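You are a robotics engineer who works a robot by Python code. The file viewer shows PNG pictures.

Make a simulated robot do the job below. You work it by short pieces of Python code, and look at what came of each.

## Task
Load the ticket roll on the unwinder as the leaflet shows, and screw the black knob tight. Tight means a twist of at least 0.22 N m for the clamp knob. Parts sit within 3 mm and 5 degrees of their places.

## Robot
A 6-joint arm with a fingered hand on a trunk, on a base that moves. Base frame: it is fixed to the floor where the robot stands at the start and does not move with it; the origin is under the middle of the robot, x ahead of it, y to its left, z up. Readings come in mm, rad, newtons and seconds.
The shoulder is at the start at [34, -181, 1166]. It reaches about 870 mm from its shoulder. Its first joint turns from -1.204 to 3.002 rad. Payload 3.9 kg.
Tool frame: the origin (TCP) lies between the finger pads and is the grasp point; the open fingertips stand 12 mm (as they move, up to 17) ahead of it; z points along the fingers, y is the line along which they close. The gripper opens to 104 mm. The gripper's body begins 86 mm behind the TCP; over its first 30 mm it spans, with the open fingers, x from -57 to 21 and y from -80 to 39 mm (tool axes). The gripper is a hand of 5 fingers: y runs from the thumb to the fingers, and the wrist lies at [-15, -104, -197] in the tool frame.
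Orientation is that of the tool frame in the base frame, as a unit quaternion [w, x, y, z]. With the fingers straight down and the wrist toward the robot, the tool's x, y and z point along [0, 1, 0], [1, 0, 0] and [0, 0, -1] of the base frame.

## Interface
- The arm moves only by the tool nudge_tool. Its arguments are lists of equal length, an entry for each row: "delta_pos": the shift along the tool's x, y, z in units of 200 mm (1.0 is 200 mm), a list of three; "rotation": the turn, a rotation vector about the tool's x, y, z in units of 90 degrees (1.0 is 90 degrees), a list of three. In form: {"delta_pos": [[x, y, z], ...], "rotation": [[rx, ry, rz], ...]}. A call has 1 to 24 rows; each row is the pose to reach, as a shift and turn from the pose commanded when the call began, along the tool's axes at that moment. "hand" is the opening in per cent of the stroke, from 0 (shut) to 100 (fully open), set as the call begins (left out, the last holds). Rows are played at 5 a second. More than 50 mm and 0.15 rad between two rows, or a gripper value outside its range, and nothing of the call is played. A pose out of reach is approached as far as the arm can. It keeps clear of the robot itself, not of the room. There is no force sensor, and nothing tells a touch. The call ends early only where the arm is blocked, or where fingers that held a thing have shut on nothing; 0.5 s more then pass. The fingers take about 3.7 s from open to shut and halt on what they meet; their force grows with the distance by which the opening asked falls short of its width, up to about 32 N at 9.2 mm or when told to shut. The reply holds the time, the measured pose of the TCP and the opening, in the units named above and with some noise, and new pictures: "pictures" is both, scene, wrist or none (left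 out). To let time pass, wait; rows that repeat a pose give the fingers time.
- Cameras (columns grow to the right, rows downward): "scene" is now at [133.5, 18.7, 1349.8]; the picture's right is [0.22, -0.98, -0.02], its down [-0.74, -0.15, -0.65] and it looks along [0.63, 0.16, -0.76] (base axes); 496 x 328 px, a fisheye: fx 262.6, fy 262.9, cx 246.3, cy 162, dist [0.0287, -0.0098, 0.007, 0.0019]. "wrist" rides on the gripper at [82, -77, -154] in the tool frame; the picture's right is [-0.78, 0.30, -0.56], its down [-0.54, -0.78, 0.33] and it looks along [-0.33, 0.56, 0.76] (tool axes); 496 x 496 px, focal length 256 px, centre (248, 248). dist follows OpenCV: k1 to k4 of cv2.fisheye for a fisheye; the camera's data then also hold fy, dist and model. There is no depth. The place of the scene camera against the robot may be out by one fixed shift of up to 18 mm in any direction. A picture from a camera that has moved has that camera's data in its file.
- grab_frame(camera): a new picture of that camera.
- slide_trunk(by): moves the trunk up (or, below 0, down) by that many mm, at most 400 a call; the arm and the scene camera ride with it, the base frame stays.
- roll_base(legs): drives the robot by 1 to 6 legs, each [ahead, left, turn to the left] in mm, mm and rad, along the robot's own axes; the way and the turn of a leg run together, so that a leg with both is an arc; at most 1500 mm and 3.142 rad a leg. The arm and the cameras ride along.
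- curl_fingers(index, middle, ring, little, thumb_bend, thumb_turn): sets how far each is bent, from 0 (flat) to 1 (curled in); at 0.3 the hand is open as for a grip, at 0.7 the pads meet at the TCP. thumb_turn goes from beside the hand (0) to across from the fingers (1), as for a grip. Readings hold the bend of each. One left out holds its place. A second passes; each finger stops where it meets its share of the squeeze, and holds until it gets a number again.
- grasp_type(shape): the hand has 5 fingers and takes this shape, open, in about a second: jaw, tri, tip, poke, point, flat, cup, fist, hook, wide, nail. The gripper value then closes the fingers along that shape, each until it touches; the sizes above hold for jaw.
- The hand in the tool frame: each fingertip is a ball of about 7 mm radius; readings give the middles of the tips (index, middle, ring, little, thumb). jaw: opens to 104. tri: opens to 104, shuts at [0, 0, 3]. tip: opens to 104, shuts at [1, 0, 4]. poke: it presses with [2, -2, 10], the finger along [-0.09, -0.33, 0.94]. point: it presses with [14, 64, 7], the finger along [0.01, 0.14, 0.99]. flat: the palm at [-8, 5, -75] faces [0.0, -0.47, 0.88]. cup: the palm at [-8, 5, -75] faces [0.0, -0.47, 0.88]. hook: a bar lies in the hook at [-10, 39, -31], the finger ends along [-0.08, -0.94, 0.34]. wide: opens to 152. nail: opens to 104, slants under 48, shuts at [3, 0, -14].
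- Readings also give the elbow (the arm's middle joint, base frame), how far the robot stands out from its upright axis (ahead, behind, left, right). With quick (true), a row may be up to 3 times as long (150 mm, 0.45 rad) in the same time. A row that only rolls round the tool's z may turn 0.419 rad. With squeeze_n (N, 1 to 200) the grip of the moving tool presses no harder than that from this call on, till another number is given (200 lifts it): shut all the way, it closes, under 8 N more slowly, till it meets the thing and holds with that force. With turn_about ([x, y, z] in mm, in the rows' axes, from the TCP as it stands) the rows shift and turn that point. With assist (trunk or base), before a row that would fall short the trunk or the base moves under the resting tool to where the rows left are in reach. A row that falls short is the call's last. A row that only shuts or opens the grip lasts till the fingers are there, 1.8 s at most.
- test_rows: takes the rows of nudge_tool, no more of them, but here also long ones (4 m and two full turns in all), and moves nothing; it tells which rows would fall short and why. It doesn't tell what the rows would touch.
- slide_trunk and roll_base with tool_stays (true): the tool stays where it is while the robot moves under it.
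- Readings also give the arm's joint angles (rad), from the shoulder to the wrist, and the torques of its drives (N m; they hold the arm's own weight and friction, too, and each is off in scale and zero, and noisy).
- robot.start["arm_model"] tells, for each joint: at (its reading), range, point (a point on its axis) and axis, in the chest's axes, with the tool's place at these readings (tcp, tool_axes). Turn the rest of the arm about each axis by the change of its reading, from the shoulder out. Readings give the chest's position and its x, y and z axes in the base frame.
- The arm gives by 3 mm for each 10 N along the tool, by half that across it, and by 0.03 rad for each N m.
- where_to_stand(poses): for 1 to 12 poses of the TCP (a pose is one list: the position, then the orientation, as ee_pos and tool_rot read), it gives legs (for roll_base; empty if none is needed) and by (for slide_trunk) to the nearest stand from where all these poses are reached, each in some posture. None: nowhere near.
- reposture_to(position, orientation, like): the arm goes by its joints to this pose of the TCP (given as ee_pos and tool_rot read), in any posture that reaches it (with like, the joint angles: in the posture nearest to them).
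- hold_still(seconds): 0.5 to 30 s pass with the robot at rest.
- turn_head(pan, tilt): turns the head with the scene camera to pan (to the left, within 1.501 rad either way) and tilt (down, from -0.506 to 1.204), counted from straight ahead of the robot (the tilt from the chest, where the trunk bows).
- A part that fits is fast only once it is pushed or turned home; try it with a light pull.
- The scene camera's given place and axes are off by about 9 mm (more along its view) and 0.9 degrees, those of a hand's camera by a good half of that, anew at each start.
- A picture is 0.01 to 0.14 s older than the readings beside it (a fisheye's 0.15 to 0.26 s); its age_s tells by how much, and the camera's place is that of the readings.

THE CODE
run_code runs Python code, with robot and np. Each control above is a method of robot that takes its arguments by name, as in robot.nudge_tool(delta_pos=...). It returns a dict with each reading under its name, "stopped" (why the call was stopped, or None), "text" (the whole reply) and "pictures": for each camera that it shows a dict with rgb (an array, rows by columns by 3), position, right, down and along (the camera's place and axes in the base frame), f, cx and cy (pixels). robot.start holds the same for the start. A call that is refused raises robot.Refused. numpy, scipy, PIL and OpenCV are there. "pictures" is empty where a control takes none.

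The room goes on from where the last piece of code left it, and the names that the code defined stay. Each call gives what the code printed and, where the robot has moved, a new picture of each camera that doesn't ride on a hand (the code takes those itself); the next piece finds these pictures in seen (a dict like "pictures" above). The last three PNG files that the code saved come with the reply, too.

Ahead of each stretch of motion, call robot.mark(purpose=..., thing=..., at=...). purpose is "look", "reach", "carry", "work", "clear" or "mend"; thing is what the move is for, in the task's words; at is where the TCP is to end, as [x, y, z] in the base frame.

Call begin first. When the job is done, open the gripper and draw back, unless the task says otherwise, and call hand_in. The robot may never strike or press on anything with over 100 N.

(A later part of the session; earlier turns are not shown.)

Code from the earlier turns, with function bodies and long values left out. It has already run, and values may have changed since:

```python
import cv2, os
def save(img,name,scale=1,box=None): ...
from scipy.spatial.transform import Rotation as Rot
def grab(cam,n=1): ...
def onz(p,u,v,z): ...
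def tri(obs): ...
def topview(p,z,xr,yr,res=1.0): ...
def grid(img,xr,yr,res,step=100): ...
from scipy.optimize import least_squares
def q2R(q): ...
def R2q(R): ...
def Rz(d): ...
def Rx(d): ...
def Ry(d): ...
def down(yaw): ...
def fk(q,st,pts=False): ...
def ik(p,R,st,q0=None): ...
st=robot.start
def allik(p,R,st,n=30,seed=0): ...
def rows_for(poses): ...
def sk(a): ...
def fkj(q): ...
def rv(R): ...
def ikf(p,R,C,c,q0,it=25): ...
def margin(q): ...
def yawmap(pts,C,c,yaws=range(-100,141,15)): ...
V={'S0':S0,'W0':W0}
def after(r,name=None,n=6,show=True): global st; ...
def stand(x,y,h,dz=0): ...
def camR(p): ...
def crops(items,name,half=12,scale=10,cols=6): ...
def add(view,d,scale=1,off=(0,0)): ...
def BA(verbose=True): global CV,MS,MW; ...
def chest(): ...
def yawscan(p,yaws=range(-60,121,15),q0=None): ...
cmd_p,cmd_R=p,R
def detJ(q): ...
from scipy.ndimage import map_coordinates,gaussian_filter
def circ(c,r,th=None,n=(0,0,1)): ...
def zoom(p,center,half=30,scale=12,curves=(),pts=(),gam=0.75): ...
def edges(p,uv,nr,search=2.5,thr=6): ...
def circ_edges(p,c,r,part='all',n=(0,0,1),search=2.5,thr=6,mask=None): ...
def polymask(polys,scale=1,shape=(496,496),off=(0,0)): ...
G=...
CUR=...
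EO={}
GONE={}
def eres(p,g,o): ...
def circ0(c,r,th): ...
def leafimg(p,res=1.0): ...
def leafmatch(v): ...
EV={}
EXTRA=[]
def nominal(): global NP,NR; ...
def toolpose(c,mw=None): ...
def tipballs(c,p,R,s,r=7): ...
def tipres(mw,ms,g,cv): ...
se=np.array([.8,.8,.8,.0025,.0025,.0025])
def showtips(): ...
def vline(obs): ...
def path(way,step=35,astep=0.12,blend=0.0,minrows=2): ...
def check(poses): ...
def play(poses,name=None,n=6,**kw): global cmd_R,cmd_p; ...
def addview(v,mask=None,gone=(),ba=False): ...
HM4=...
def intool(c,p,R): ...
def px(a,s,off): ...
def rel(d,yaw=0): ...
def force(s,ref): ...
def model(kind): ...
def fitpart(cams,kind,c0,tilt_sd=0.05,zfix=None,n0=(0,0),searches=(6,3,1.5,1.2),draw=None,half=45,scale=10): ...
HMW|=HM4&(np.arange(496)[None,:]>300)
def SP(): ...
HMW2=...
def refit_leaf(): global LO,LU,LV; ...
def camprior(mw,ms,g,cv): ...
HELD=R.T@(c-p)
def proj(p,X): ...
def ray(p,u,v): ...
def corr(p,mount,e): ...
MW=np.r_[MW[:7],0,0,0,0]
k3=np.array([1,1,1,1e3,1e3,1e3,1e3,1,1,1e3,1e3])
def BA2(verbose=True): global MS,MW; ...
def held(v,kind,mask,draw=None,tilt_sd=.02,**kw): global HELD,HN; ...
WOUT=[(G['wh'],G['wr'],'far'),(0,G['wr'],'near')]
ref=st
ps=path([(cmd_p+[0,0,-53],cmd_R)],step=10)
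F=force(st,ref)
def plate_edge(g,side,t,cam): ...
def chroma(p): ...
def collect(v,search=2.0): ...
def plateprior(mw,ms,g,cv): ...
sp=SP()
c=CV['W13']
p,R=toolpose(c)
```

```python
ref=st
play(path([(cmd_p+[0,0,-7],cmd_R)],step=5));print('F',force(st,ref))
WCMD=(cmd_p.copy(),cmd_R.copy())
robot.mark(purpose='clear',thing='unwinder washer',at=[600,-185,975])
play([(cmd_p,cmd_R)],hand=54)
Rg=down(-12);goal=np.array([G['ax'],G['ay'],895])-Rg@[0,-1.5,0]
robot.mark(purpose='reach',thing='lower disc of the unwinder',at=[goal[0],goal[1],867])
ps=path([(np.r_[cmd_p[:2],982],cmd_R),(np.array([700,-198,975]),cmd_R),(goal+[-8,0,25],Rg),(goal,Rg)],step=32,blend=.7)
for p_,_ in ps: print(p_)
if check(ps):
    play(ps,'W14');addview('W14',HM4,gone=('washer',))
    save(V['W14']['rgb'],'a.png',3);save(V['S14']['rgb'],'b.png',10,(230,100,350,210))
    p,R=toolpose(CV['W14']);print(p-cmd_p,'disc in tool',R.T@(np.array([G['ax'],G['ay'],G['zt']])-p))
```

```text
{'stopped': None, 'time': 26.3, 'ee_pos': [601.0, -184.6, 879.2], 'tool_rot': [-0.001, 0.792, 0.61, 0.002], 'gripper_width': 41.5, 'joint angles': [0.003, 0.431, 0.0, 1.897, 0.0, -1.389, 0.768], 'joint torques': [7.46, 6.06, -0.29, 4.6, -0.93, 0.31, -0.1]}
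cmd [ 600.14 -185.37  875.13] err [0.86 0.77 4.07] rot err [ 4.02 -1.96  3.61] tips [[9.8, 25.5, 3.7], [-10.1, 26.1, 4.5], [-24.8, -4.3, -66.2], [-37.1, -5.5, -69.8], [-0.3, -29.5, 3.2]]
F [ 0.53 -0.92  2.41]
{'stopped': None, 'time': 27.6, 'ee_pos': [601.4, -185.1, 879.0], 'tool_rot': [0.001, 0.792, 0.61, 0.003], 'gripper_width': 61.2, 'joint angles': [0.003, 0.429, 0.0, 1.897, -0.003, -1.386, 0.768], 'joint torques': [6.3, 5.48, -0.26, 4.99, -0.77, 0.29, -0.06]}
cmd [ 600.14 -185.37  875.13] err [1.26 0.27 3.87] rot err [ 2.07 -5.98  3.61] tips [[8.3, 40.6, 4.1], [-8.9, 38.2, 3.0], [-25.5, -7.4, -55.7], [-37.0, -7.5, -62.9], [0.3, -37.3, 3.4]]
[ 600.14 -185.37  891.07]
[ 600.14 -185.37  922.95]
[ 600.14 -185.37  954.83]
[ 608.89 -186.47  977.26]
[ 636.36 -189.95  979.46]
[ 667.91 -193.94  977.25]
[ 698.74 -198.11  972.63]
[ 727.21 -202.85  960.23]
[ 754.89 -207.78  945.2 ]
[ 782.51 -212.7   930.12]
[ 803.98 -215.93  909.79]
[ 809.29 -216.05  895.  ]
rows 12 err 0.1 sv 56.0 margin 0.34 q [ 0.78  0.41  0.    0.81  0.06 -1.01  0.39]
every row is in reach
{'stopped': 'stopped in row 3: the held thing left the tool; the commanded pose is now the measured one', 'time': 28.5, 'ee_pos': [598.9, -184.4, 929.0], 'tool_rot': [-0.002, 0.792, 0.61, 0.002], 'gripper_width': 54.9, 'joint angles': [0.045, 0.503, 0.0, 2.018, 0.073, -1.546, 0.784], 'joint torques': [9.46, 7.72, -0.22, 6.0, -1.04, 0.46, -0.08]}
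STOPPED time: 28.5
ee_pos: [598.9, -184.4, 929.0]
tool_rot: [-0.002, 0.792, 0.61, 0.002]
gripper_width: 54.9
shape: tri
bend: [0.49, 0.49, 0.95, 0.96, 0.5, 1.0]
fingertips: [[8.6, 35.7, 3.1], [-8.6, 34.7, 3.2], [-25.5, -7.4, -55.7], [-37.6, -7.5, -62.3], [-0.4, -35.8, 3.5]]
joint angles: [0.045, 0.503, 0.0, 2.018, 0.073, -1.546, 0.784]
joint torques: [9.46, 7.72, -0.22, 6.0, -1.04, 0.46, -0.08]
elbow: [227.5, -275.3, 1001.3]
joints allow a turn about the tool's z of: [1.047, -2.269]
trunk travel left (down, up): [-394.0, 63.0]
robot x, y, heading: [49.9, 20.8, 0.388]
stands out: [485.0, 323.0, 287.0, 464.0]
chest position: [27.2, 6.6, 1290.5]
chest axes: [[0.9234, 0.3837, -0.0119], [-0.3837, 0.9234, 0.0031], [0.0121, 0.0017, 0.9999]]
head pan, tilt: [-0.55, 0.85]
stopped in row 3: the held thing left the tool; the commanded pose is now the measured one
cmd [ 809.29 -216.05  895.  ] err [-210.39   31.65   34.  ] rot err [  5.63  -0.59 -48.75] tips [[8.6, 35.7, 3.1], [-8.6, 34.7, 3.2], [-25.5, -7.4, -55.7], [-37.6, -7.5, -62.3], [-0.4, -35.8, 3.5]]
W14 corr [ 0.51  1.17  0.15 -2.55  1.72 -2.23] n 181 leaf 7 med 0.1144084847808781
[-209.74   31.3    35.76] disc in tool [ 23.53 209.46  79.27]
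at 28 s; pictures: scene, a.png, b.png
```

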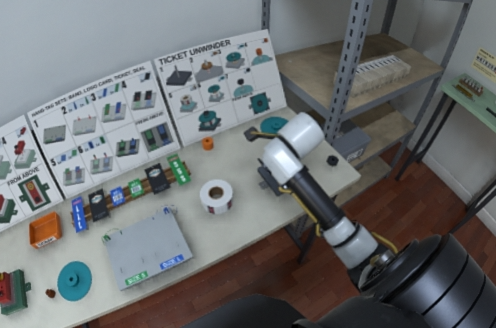

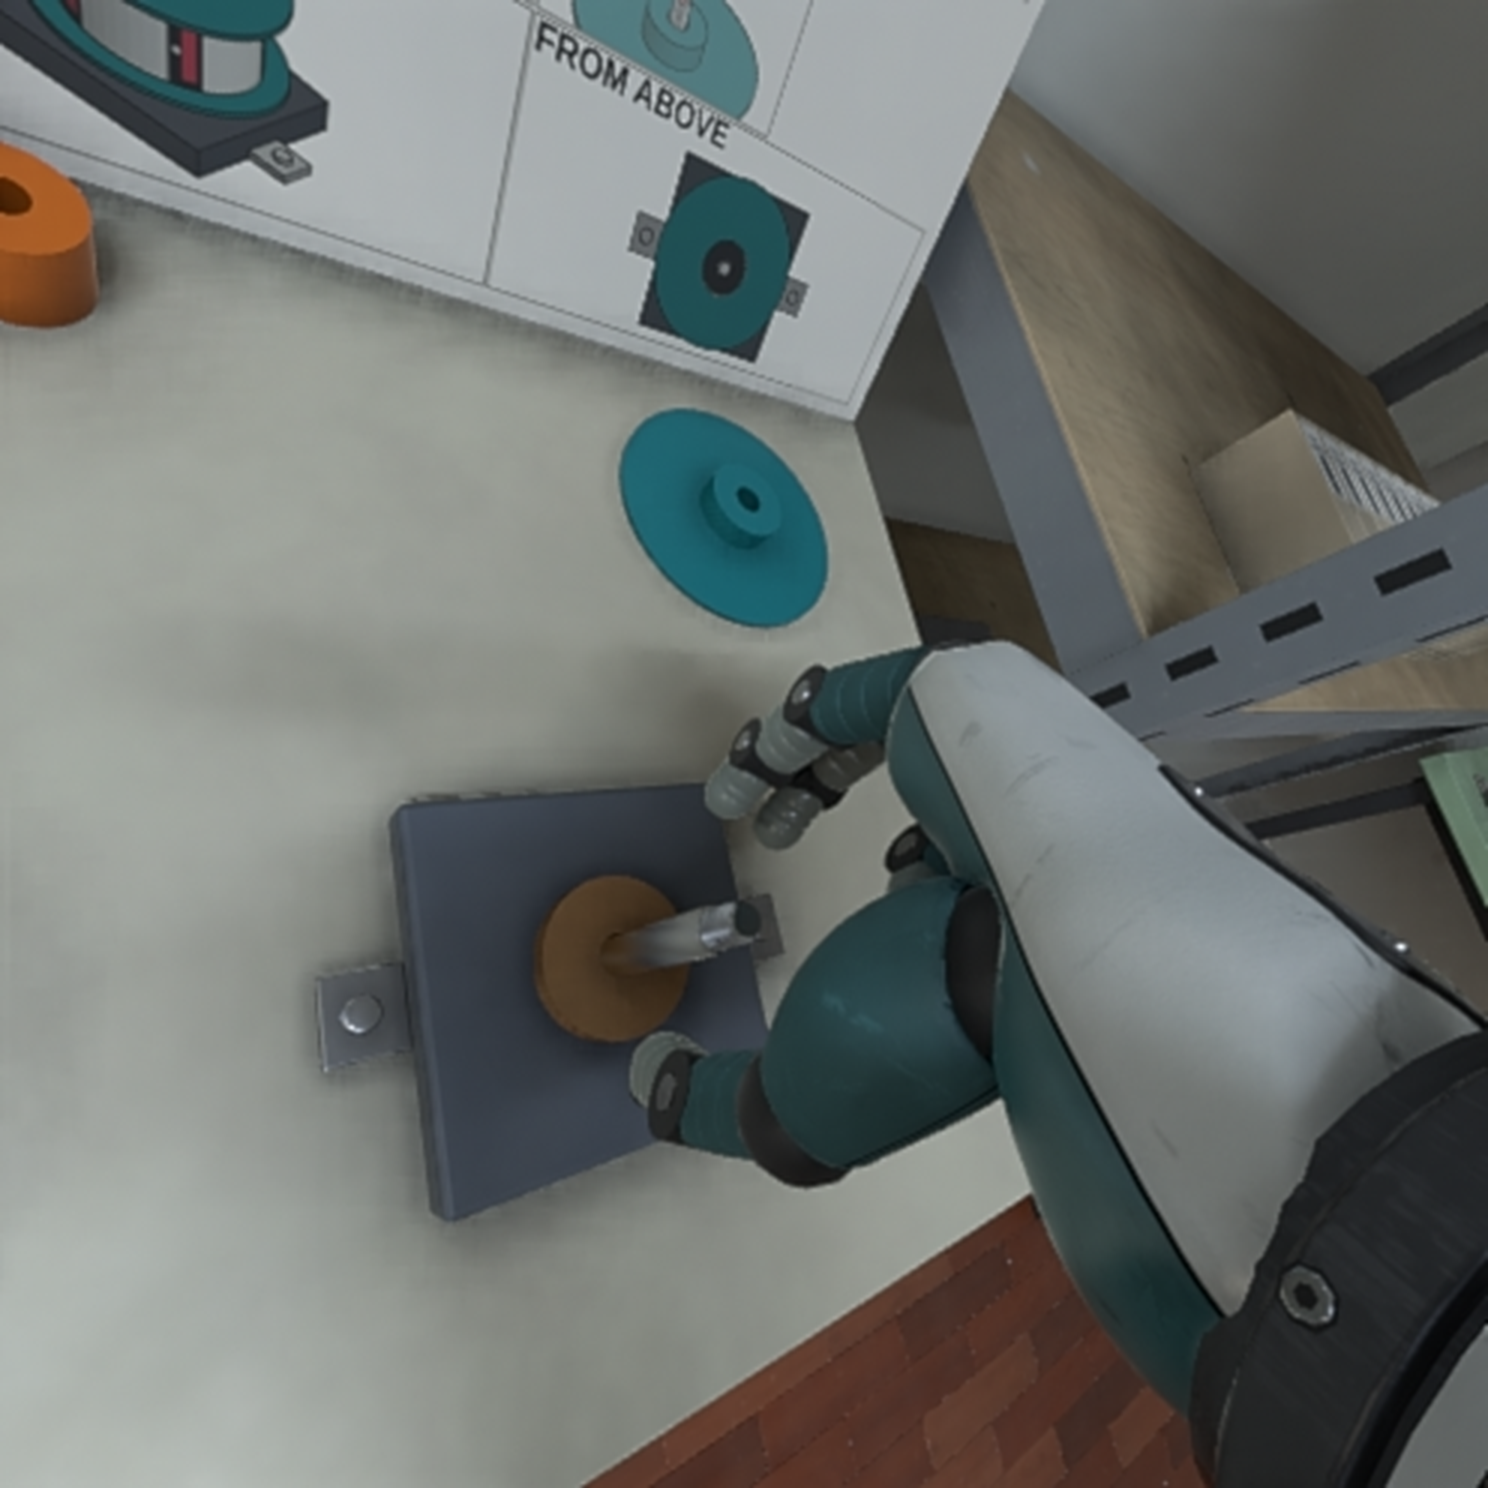

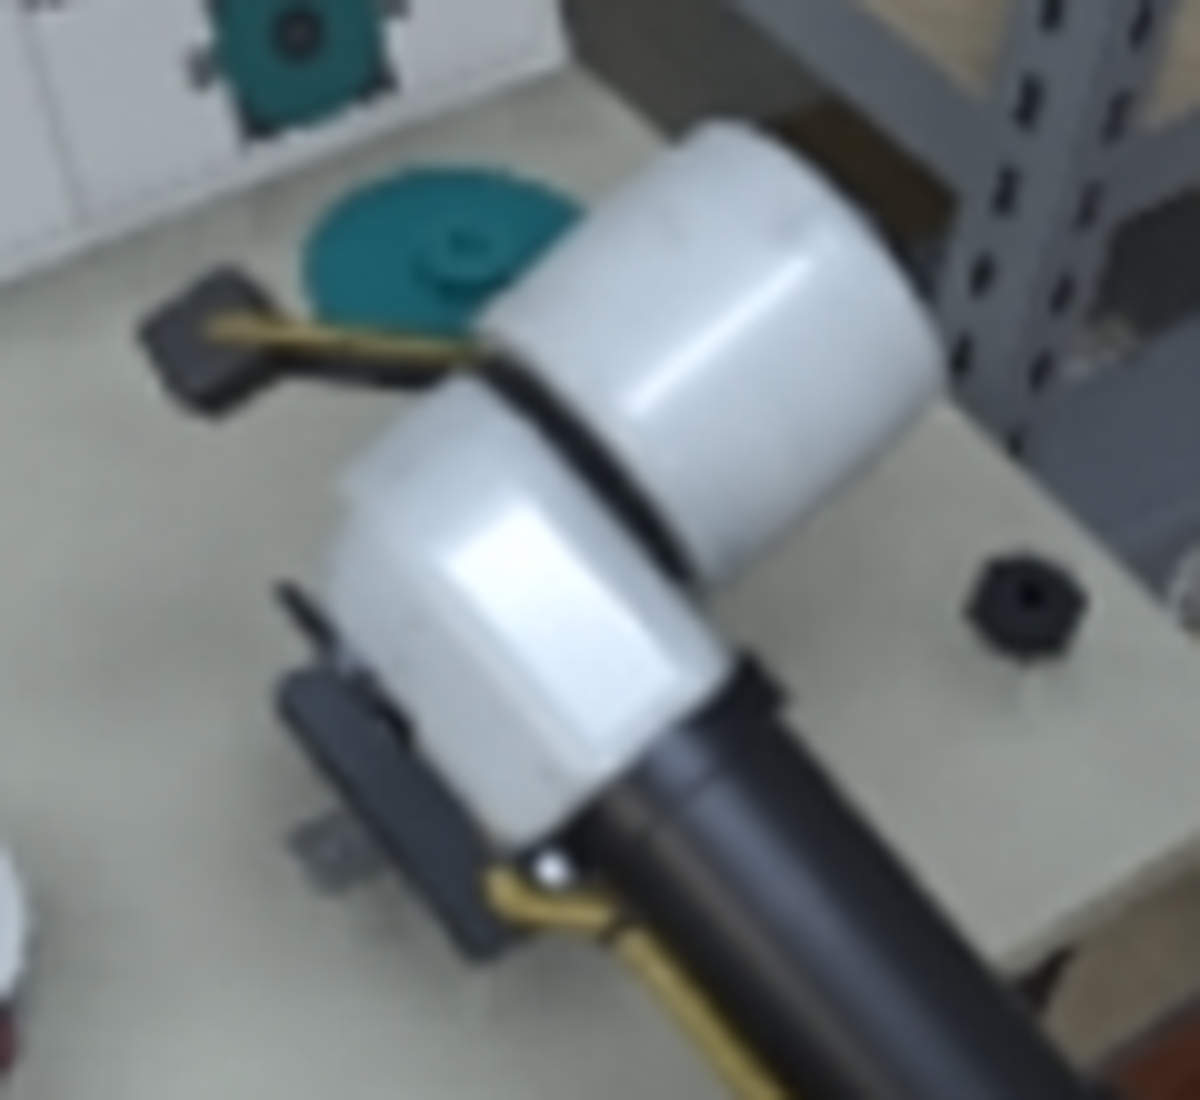

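```python
def play(poses,name=None,n=6,**kw):
    global cmd_p,cmd_R
    r=robot.nudge_tool(**rows_for(poses),**kw)
    cmd_p,cmd_R=poses[-1]
    after(r,name,n)
    if r['stopped']:
        print('STOPPED',r['stopped']);cmd_p,cmd_R=np.array(r['ee_pos'],float),q2R(r['tool_rot'])
    print('cmd',cmd_p,'err',np.array(r['ee_pos'])-cmd_p,'rot err',Rot.from_matrix(q2R(r['tool_rot'])@cmd_R.T).as_rotvec()*1000,'tips',[r['fingertips'][i] for i in (0,1,4)])
    if name: V['S'+name[1:]]=grab('scene',n)
    return r
cmd_p,cmd_R=np.array(st['ee_pos'],float),q2R(st['tool_rot'])
cw=dict(CV['W14']);cw['mask']=HM4|polymask([[(610,930),(760,890),(770,950),(620,985)],[(620,1025),(720,1025),(720,1100),(620,1100)]],3)
c,n=fitpart(cw,WOUT,[G['px'],G['py'],G['zt']+15],tilt_sd=.02,draw='c.png',half=55);print(c-[G['px'],G['py'],G['zt']])
ps=path([(np.r_[cmd_p[:2],982],down(-15)),(np.array([700,-198,975]),down(-14)),(goal+[-8,0,25],Rg),(goal,Rg)],step=32,blend=.7)
if check(ps):
    play(ps,'W15');addview('W15',HM4,gone=('washer',))
    save(V['W15']['rgb'],'a.png',3);save(V['S15']['rgb'],'b.png',10,(230,100,350,210))
    p,R=toolpose(CV['W15']);print(p-cmd_p,'disc in tool',R.T@(np.array([G['ax'],G['ay'],G['zt']])-p))
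```

```text
fit [ 597.52 -182.51  869.39] tilt deg [-0.67 -0.07] sd [0.16 0.29 0.61] [0.75 0.86] n 39 med 0.09
[ 0.38  0.69 18.44]
rows 11 err 0.0 sv 55.0 margin 0.35 q [ 0.77  0.41  0.    0.82  0.06 -1.01  0.39]
every row is in reach
{'stopped': None, 'time': 32.1, 'ee_pos': [810.3, -216.2, 896.4], 'tool_rot': [0.002, 0.778, 0.629, -0.002], 'gripper_width': 55.1, 'joint angles': [0.761, 0.41, 0.0, 0.852, 0.056, -1.035, 0.394], 'joint torques': [17.75, 6.86, -0.09, 7.03, -0.94, 0.61, -0.05]}
cmd [ 809.29 -216.05  895.  ] err [ 1.01 -0.15  1.4 ] rot err [-5.62  0.59 -1.57] tips [[8.6, 35.7, 3.1], [-8.6, 34.7, 3.2], [-0.4, -35.8, 3.5]]
W15 corr [ 0.11 -1.2   0.24 -0.28  2.89  0.22] n 91 leaf 9 med 0.11781418879323187
[ 0.21 -1.37  1.27] disc in tool [ 1.46 -1.89 45.32]
at 32 s; pictures: scene, c.png, a.png, b.png
```

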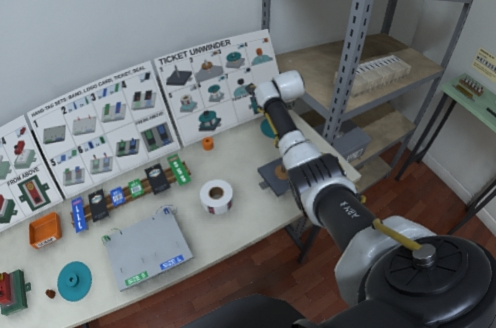

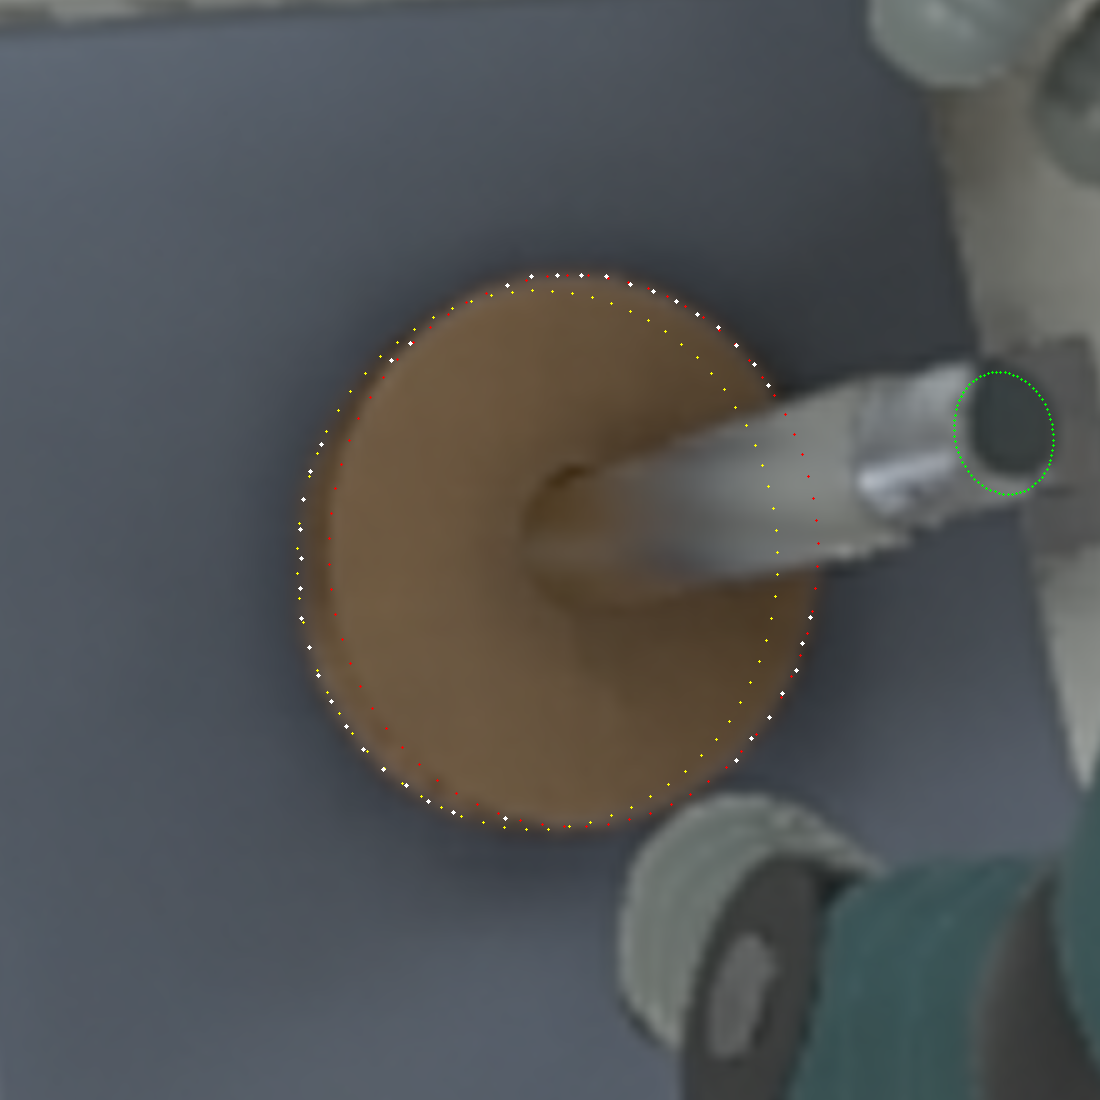

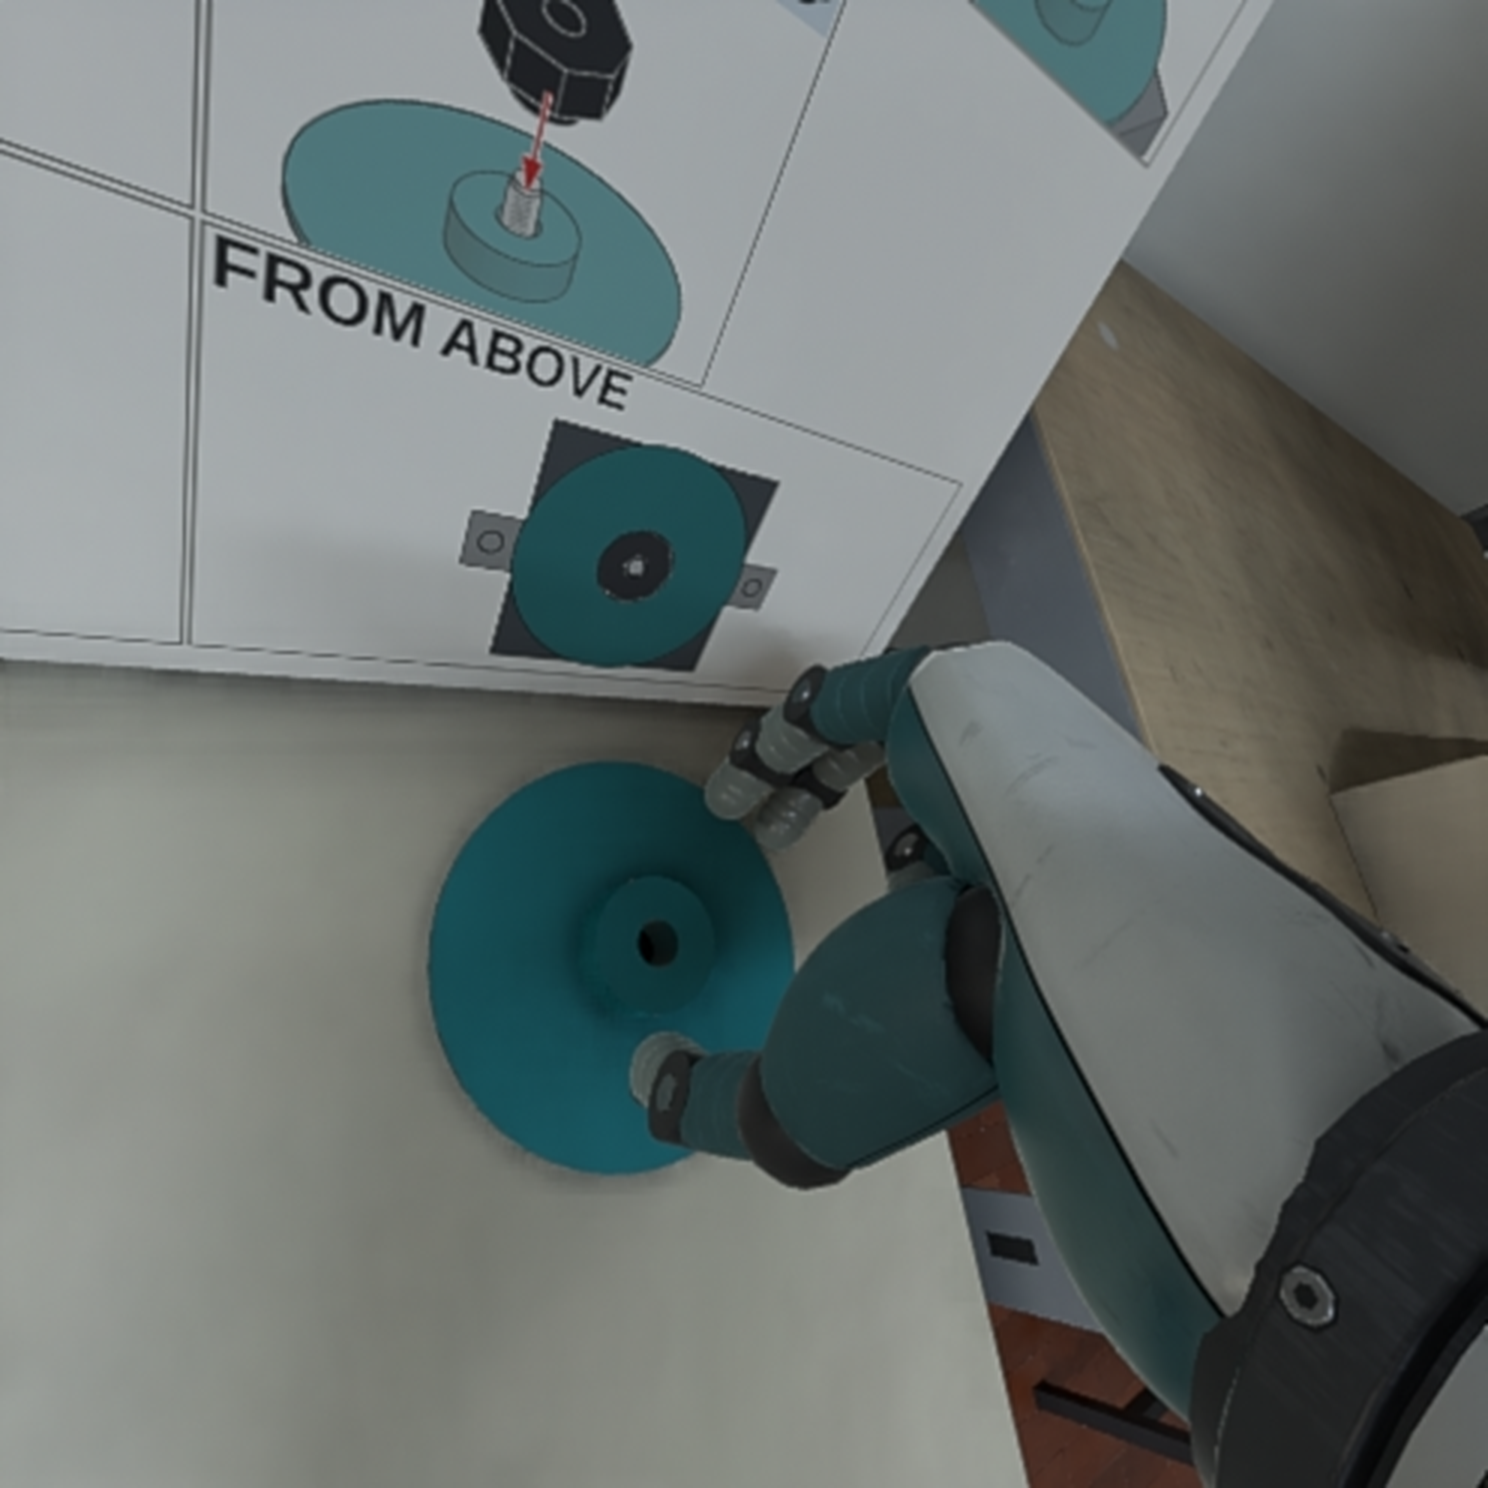

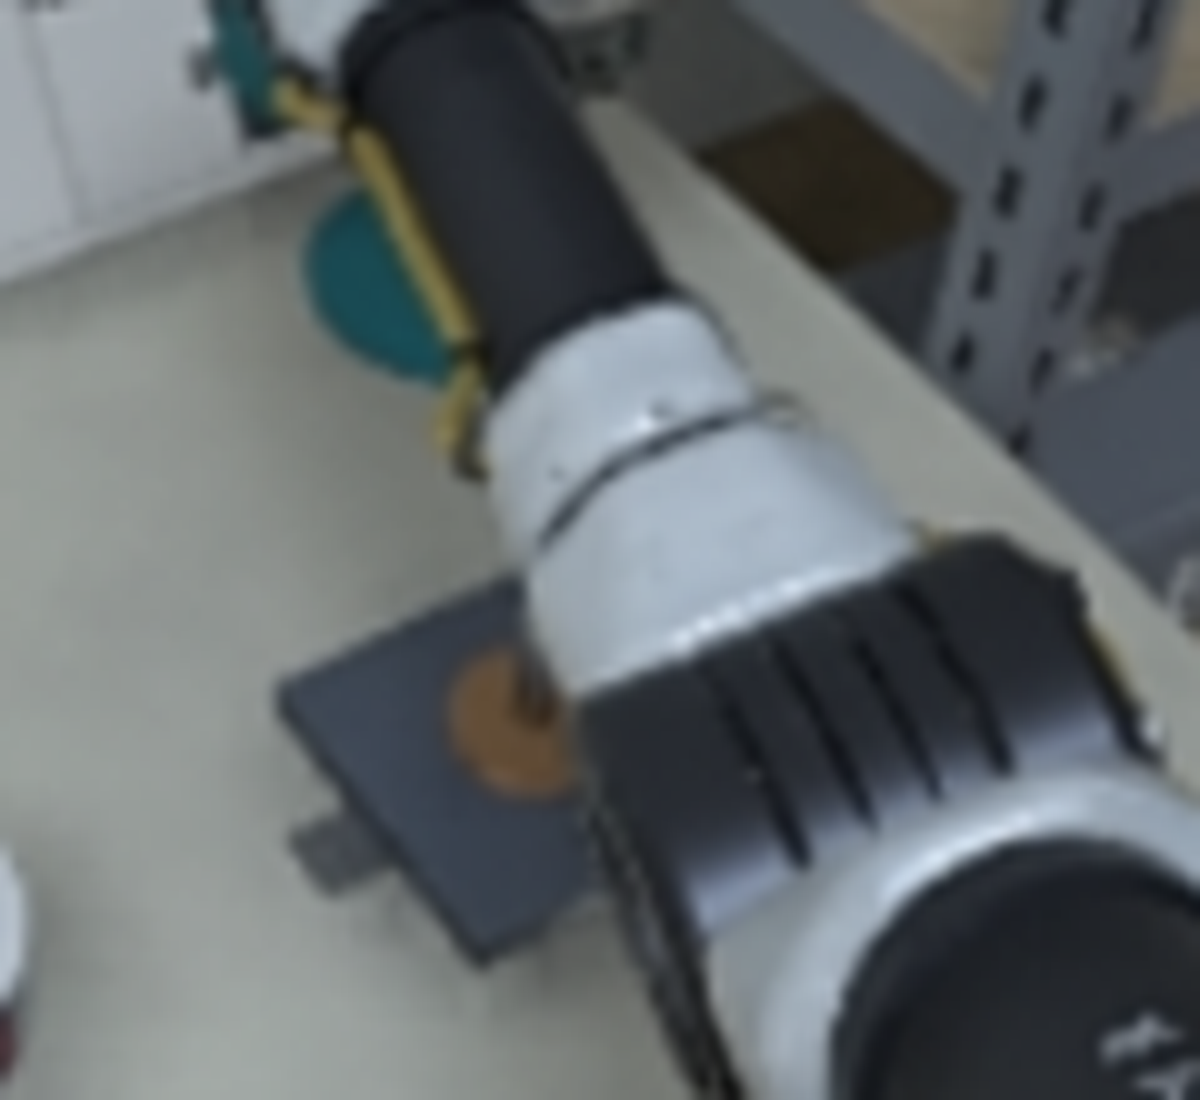

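```python
ref=st
play(path([rel([1.6,-.6,12]),rel([1.6,-.6,30])],step=14));print('F',force(st,ref))
play([(cmd_p,cmd_R)],'W16',hand=0,squeeze_n=12)
HBODY=polymask([[(780,700),(800,650),(930,630),(1020,630),(1200,760),(1488,1000),(1488,1488),(1190,1488),(1160,1400),(990,1110),(830,1200),(740,1170),(750,1030),(790,930),(870,880),(880,790),(790,790)]],3)
def camtool():
    R=NR@Rot.from_rotvec(MW[3:6]).as_matrix();c={k:CV['W9'][k] for k in('f','cx','cy','k1','k2')}
    c.update(position=NP+NR@MW[:3],right=R[:,0],down=R[:,1],along=R[:,2]);return c
def handmask(s):
    m=HBODY.astype(np.uint8);uv=proj(camtool(),np.array(s['fingertips']))
    for i,(b,w_) in {0:((270,236),25),1:((282,256),24),2:((295,275),22),4:((255,372),40)}.items():
        cv2.line(m,tuple(int(round(x)) for x in uv[i]),b,1,w_)
    return m>0
def partmask(R,hs=(0,),pad=3):
    m=np.zeros((496,496),np.uint8);uv=np.vstack([proj(camtool(),circ(HELD-[0,0,h],R+pad)) for h in hs])
    cv2.fillConvexPoly(m,cv2.convexHull(uv.round().astype(np.int32)),1);return m>0
HELD=np.array([0,-1.3,15.2])
addview('W16',handmask(st)|partmask(57),gone=('washer','A'))
c,n=held('W16','disc',handmask(st),'a.png',half=90,scale=6);print(c[2]-G['zt'])
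```

```text
{'stopped': None, 'time': 33.4, 'ee_pos': [811.3, -215.0, 864.5], 'tool_rot': [0.002, 0.778, 0.629, -0.002], 'gripper_width': 55.1, 'joint angles': [0.775, 0.389, 0.0, 0.731, 0.035, -0.925, 0.4], 'joint torques': [17.89, 6.76, -0.28, 6.95, -0.91, 0.78, -0.02]}
cmd [ 809.04 -214.36  865.  ] err [ 2.26 -0.64 -0.5 ] rot err [-5.62  0.59 -1.57] tips [[8.6, 35.7, 3.1], [-8.6, 34.7, 3.2], [-0.4, -35.8, 3.5]]
F [-1.3  -0.02  0.75]
{'stopped': None, 'time': 35.3, 'ee_pos': [811.0, -215.4, 865.0], 'tool_rot': [0.002, 0.778, 0.629, -0.002], 'gripper_width': 30.5, 'joint angles': [0.771, 0.391, 0.0, 0.738, 0.035, -0.929, 0.401], 'joint torques': [18.09, 6.02, -0.14, 7.38, -1.0, 0.67, -0.01]}
cmd [ 809.04 -214.36  865.  ] err [ 1.96 -1.04  0.  ] rot err [-5.62  0.59 -1.57] tips [[8.9, 19.9, 4.7], [-8.3, 22.5, 3.3], [-0.5, -23.0, 3.4]]
W16 corr [-0.41 -2.21 -0.6   0.06  1.66 -0.18] n 20 leaf 7 med 0.12797851026668922
fit [ 808.76 -216.06  851.1 ] tilt deg [0.12 0.22] sd [0.06 0.08 0.15] [0.19 0.21] n 54 med 0.09
held [ 0.38 -0.82 14.46] to spindle top [-211.63   32.87   91.31] tool-cmd [ 0.49 -2.17  0.56]
0.15202784630344013
at 35 s; pictures: scene, a.png
```

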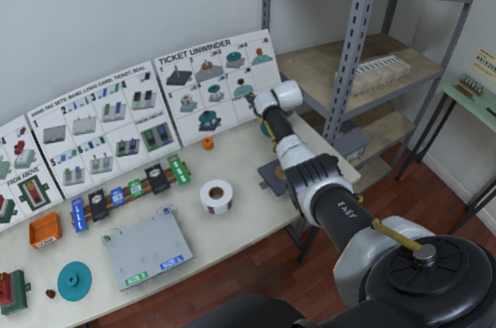

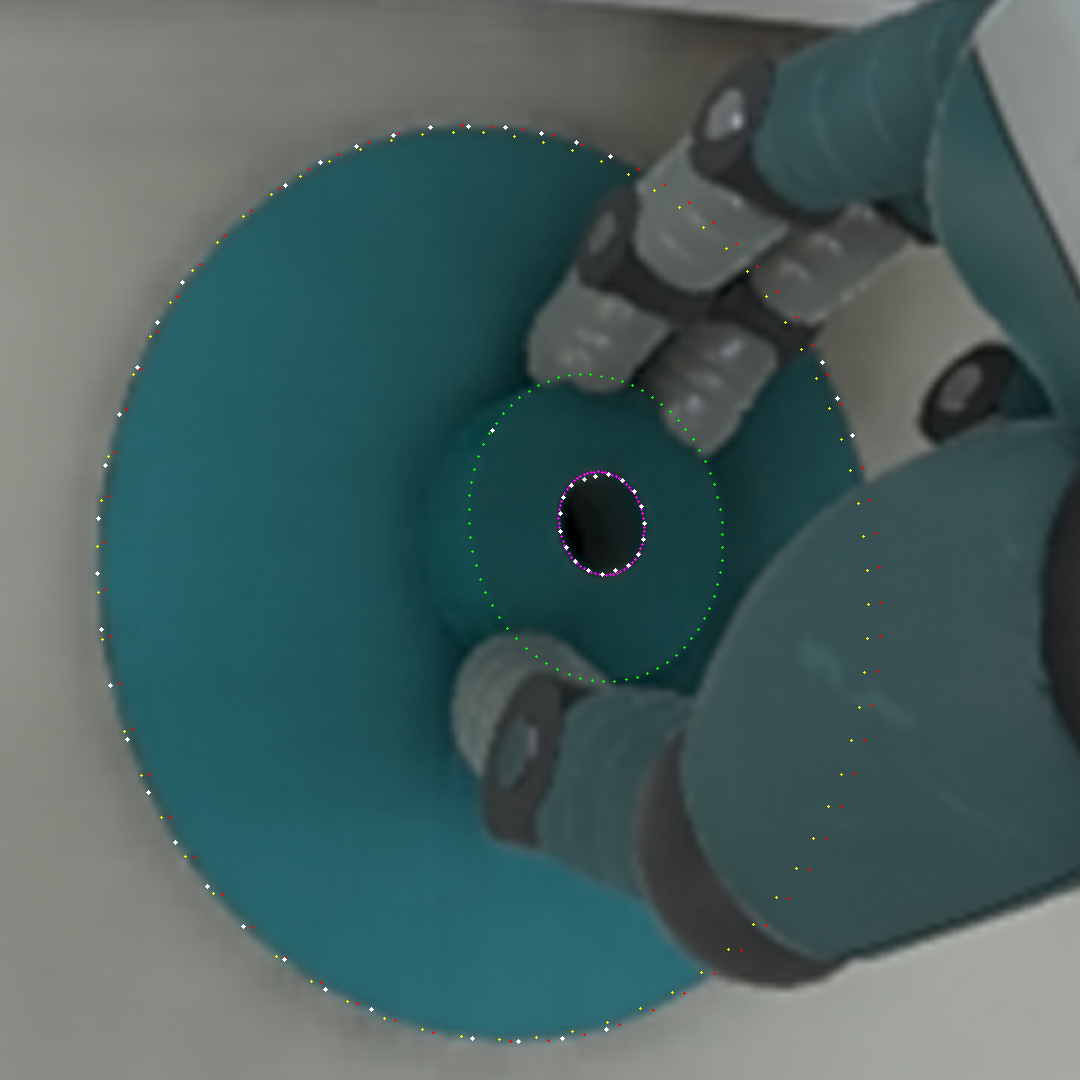

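```python
def gray(p): return (255*(p['rgb'].mean(2).clip(0,255)/255)**.7).astype(np.uint8)
LK=dict(winSize=(15,15),maxLevel=2,criteria=(cv2.TERM_CRITERIA_EPS|cv2.TERM_CRITERIA_COUNT,40,0.003))
def hp(p):
    g=gray(p).astype(np.float32);return np.clip(128+1.5*(g-cv2.GaussianBlur(g,(0,0),6)),0,255).astype(np.uint8)
def track(a,b,pts,guess,lv=2):
    k=dict(LK,maxLevel=lv);A,B=hp(a),hp(b)
    q,s,_=cv2.calcOpticalFlowPyrLK(A,B,pts.astype(np.float32),guess.astype(np.float32).copy(),flags=cv2.OPTFLOW_USE_INITIAL_FLOW,**k)
    r,s2,_=cv2.calcOpticalFlowPyrLK(B,A,q,pts.astype(np.float32).copy(),flags=cv2.OPTFLOW_USE_INITIAL_FLOW,**k)
    ok=(s[:,0]>0)&(s2[:,0]>0)&(np.linalg.norm(r-pts,axis=1)<.25)&(q.min(1)>8)&(q.max(1)<487)
    if b.get('mask') is not None:
        m=cv2.dilate(b['mask'].astype(np.uint8),np.ones((15,15)));ok&=m[q[:,1].round().astype(int).clip(0,495),q[:,0].round().astype(int).clip(0,495)]==0
    return q.astype(float),ok
for v in ['W10','W11']: addview(v,HMW2,gone=('washer',));EO.pop(v)
def buildmap(chain,excl=None):
    a=CV[chain[0]];m=(cv2.dilate(a['mask'].astype(np.uint8),np.ones((19,19)))==0).astype(np.uint8)
    if excl is not None: m[excl]=0
    pts=cv2.goodFeaturesToTrack(hp(a),250,0.008,9,mask=m,blockSize=7)[:,0].astype(float)
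    tr=[pts];oks=[np.ones(len(pts),bool)]
    for u,v in zip(chain,chain[1:]):
        g=proj(CV[v],[o+d*400 for o,d in [ray(CV[u],*q) for q in tr[-1]]])
        q,ok=track(CV[u],CV[v],tr[-1],g);tr.append(q);oks.append(ok&oks[-1])
    M=[]
    for i in range(len(pts)):
        ob=[(CV[v],*tr[j][i]) for j,v in enumerate(chain) if oks[j][i]]
        if len(ob)<len(chain): continue
        X,e=tri(ob);d=np.linalg.norm(X-a['position'])
        if max(e)/d*256<.35 and 150<d<2500: M.append((X,{v:tr[j][i] for j,v in enumerate(chain)}))
    return M
MAP=buildmap(['W10','W11','W12','W14'],polymask([[(540,400),(860,400),(860,690),(540,690)]],3));print(len(MAP))
def reloc(v,ref,mask,MAPx=None,init=None):
    M=MAP if MAPx is None else MAPx
    V[v]['mask']=mask;e=EV[ref].copy() if init is None else init;c=corr(V[v],MW,e)
    pts=np.array([m[1][ref] for m in M]);X=np.array([o+d*((m[0]-o)@d) for m in M for o,d in [ray(CV[ref],*m[1][ref])]])
    q,ok=track(CV[ref],c,pts,proj(c,X),1)
    def f(x): return np.r_[x-e/se,(proj(corr(V[v],MW,x*se),X[ok])-q[ok]).ravel()/.15]
    r=least_squares(f,e/se,loss='soft_l1');r=least_squares(f,r.x,loss='cauchy');EV[v]=r.x*se;CV[v]=corr(V[v],MW,EV[v])
    print(v,'reloc',EV[v]*k3[:6],'n',ok.sum(),'med',np.median(np.abs(r.fun))*.15)
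HD=HELD.copy()
HELD=np.array([0.5,-1.8,11.]);cw,_=held('W12',WOUT,HMW,tilt_sd=.02);HW12=HELD.copy()
HELD=HD
Rg=down(-15);SPX=np.array([597.8,-182.9,943.])
goal=np.r_[WCMD[0][:2],0]+Rg@(HW12-HELD)*[1,1,0];goal[2]=943+HELD[2]+6-1
print(goal)
robot.mark(purpose='carry',thing='lower disc of the unwinder',at=[goal[0],goal[1],890])
ps=path([(cmd_p+[-2,0,14],cmd_R),(np.array([765,-208,940]),down(-13)),(np.array([700,-199,goal[2]+12]),down(-14)),(goal+[15,-2,10],Rg),(goal,Rg)],step=24,blend=.6)
if check(ps):
    play(ps,'W17');mk=handmask(st)|partmask(57)
    addview('W17',mk,gone=('washer','A'));EO.pop('W17');print(toolpose(CV['W17'])[0])
    reloc('W17','W10',mk);print(toolpose(CV['W17'])[0])
    c,n=held('W17','disc',handmask(st),'a.png',half=90,scale=6);print('vs washer',cw-c)
    save(V['W17']['rgb'],'b.png',2)
```

```text
W10 corr [ 1.18  0.95  0.35 -1.71  3.03 -1.48] n 193 leaf 10 med 0.10638921316262683
W11 corr [ 1.44  0.33 -0.59 -2.6   3.82 -1.16] n 199 leaf 9 med 0.12712858226840024
70
fit [ 597.66 -182.81  925.08] tilt deg [-0.55 -1.63] sd [0.17 0.37 0.64] [0.62 0.71] n 31 med 0.06
held [ 1.17 -2.23 10.97] to spindle top [-0.53 -0.39 17.33] tool-cmd [-209.49   29.81   71.04]
[ 598.98 -184.24  962.46]
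rows 13 err 0.2 sv 56.0 margin 0.36 q [ 0.09  0.55  0.    2.07  0.12 -1.64  0.8 ]
every row is in reach
{'stopped': None, 'time': 39.0, 'ee_pos': [600.3, -184.7, 963.1], 'tool_rot': [0.001, 0.792, 0.611, -0.003], 'gripper_width': 30.3, 'joint angles': [0.096, 0.539, 0.0, 2.075, 0.112, -1.651, 0.78], 'joint torques': [9.79, 7.34, -0.25, 5.56, -1.19, 0.57, -0.05]}
cmd [ 598.98 -184.24  962.46] err [ 1.32 -0.46  0.64] rot err [-5.24  3.54  5.2 ] tips [[8.9, 19.9, 4.7], [-8.3, 22.5, 3.3], [-0.5, -23.0, 3.4]]
W17 corr [-0.56  0.79 -0.09 -0.4   1.04 -0.67] n 97 leaf 11 med 0.08181849472208265
[ 599.91 -184.82  964.5 ]
W17 reloc [-0.28  0.64  0.05 -0.11  1.87 -0.37] n 70 med 0.055932617595985334
[ 600.08 -184.92  964.57]
fit [ 599.34 -184.48  949.75] tilt deg [0.35 0.18] sd [0.08 0.14 0.2 ] [0.26 0.22] n 53 med 0.26
held [ 0.35 -0.77 14.83] to spindle top [-2.21  1.28 -7.34] tool-cmd [ 1.1  -0.68  2.11]
vs washer [ -1.68   1.67 -24.67]
at 39 s; pictures: scene, a.png, b.png
```

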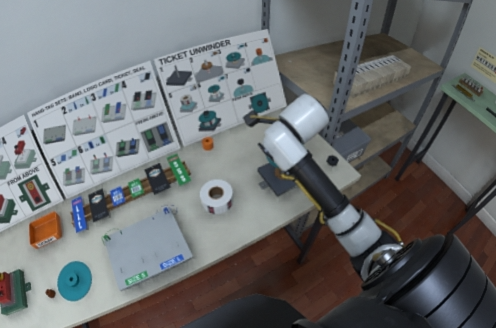

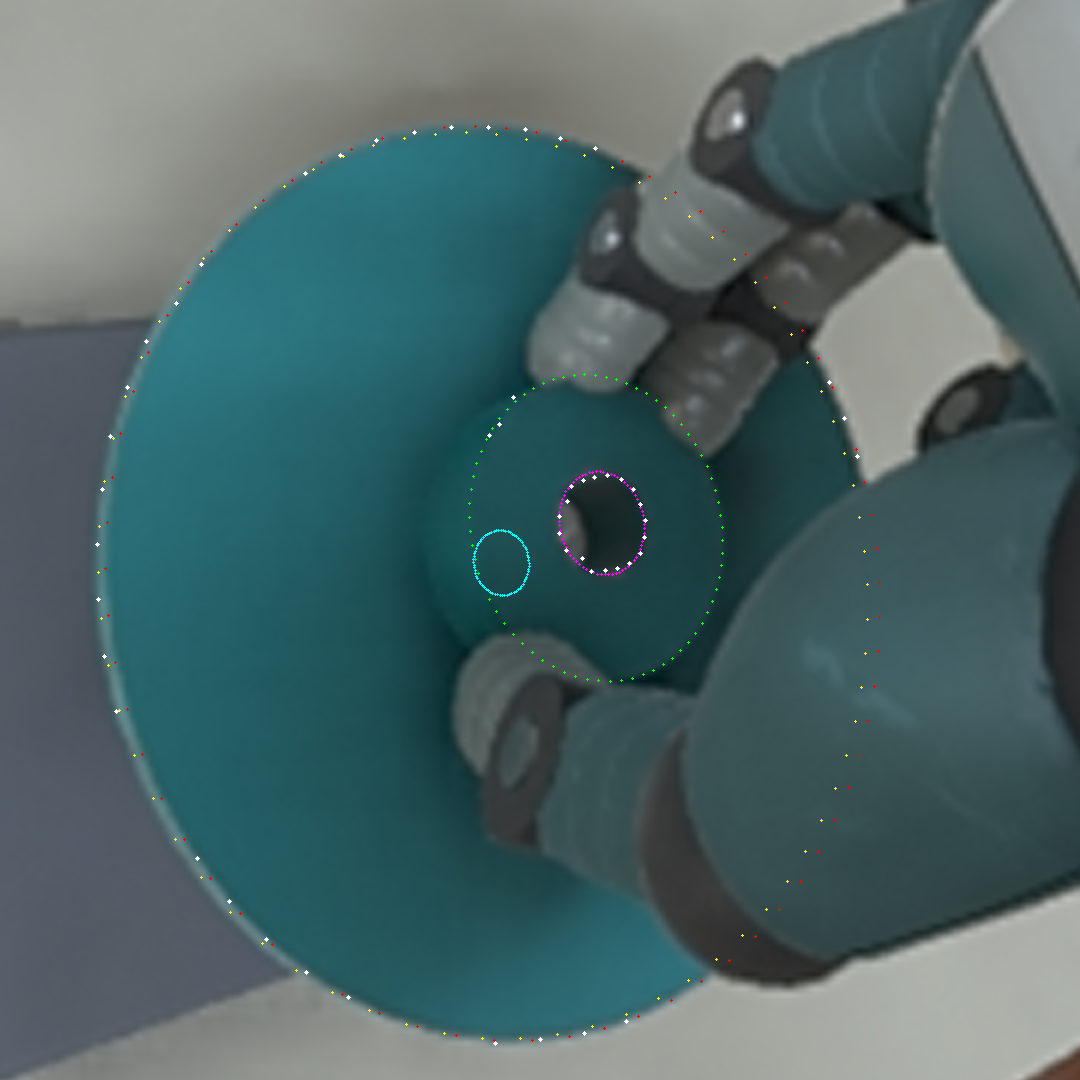

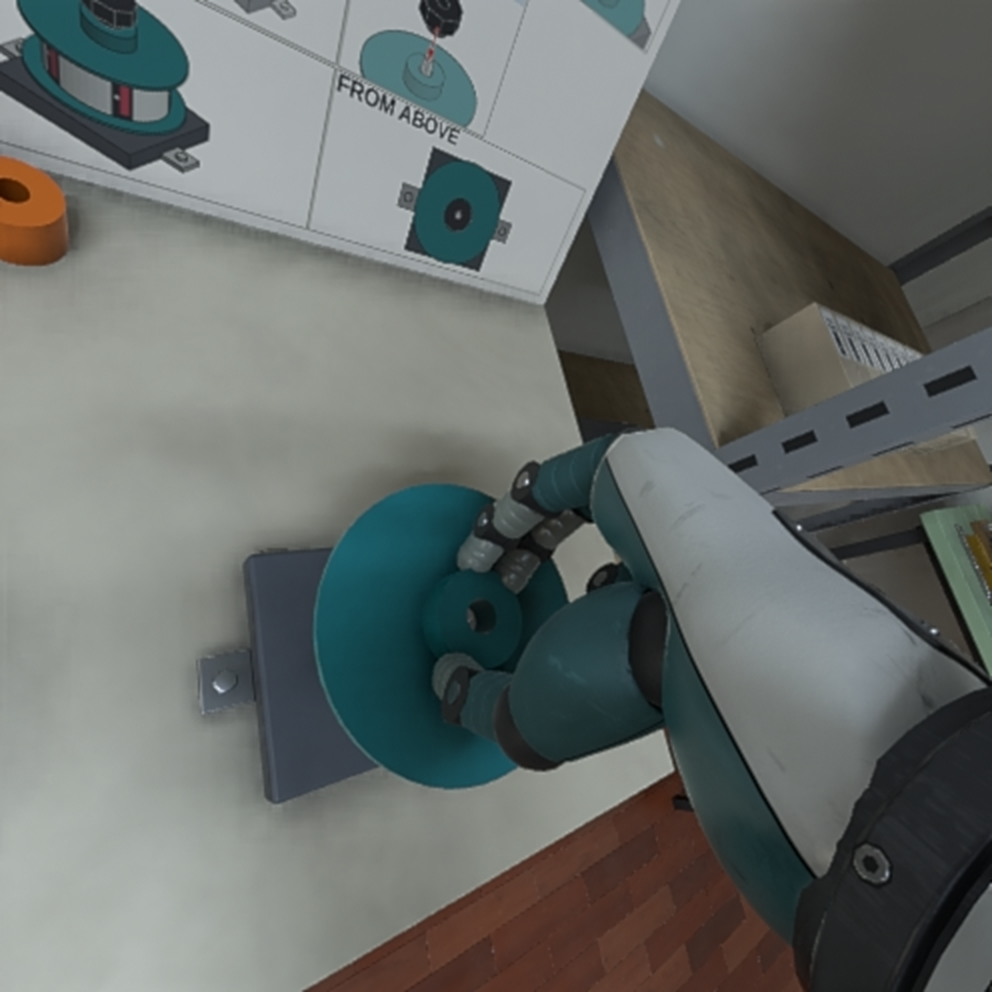

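```python
SPX=np.array([597.7,-182.95,942.6])
def where(v,ref='W10',mk_=None):
    reloc(v,ref,mk if mk_ is None else mk_);p,R=toolpose(CV[v]);c=p+R@HELD;print('part-spindle',c-SPX,'tool-cmd',p-cmd_p);return c
HELD=HD.copy();c=where('W17');ref=st
d=SPX-c
play(path([(cmd_p+d*[1,1,0]+[0,0,-5],cmd_R)],step=5),'W18');c=where('W18');d=SPX-c
if np.hypot(*d[:2])<1.3:
    play(path([(cmd_p+d*[.8,.8,0]+[0,0,-2],cmd_R),(cmd_p+d*[.8,.8,1]+[0,0,-9],cmd_R)],step=4),'W19');c=where('W19','W11');print('F',force(st,ref))
    c,n=held('W19','disc',handmask(st),'a.png',half=90,scale=6)
```

```text
W17 reloc [-0.28  0.64  0.05 -0.11  1.87 -0.37] n 70 med 0.055932617595985334
part-spindle [ 1.61 -1.49  7.51] tool-cmd [ 1.1  -0.68  2.11]
{'stopped': None, 'time': 40.0, 'ee_pos': [598.2, -183.7, 957.6], 'tool_rot': [0.001, 0.793, 0.61, -0.002], 'gripper_width': 30.3, 'joint angles': [0.086, 0.525, 0.0, 2.07, 0.096, -1.641, 0.777], 'joint torques': [9.19, 7.09, -0.14, 5.65, -1.26, 0.66, 0.01]}
cmd [ 597.37 -182.75  957.46] err [ 0.83 -0.95  0.14] rot err [-4.02  1.95  2.39] tips [[8.9, 19.9, 4.7], [-8.3, 22.5, 3.3], [-0.5, -23.0, 3.4]]
W18 reloc [-0.41  0.17  1.1  -2.11  0.72 -1.55] n 70 med 0.05685736895614468
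part-spindle [ 0.13 -0.24  1.98] tool-cmd [ 1.23 -0.91  1.58]
{'stopped': None, 'time': 41.0, 'ee_pos': [597.7, -183.2, 948.7], 'tool_rot': [0.001, 0.793, 0.61, -0.002], 'gripper_width': 30.3, 'joint angles': [0.072, 0.51, 0.0, 2.054, 0.08, -1.613, 0.773], 'joint torques': [8.92, 6.97, -0.15, 5.88, -1.26, 0.65, -0.05]}
cmd [ 597.27 -182.56  946.48] err [ 0.43 -0.64  2.22] rot err [-4.02  1.95  2.39] tips [[8.9, 19.9, 4.7], [-8.3, 22.5, 3.3], [-0.5, -23.0, 3.4]]
W19 reloc [ 1.07  0.4  -0.07 -2.01  3.41 -3.03] n 68 med 0.04243952606732648
part-spindle [-0.43  0.45 -8.  ] tool-cmd [ 0.8  -0.41  2.58]
F [-0.08  0.12 -0.03]
fit [ 597.2  -182.38  934.47] tilt deg [0.35 0.11] sd [0.1  0.14 0.25] [0.23 0.2 ] n 54 med 0.18
held [ 0.48 -0.91 14.59] to spindle top [-0.07 -0.82  7.94] tool-cmd [ 0.8  -0.41  2.58]
at 41 s; pictures: scene, a.png
```

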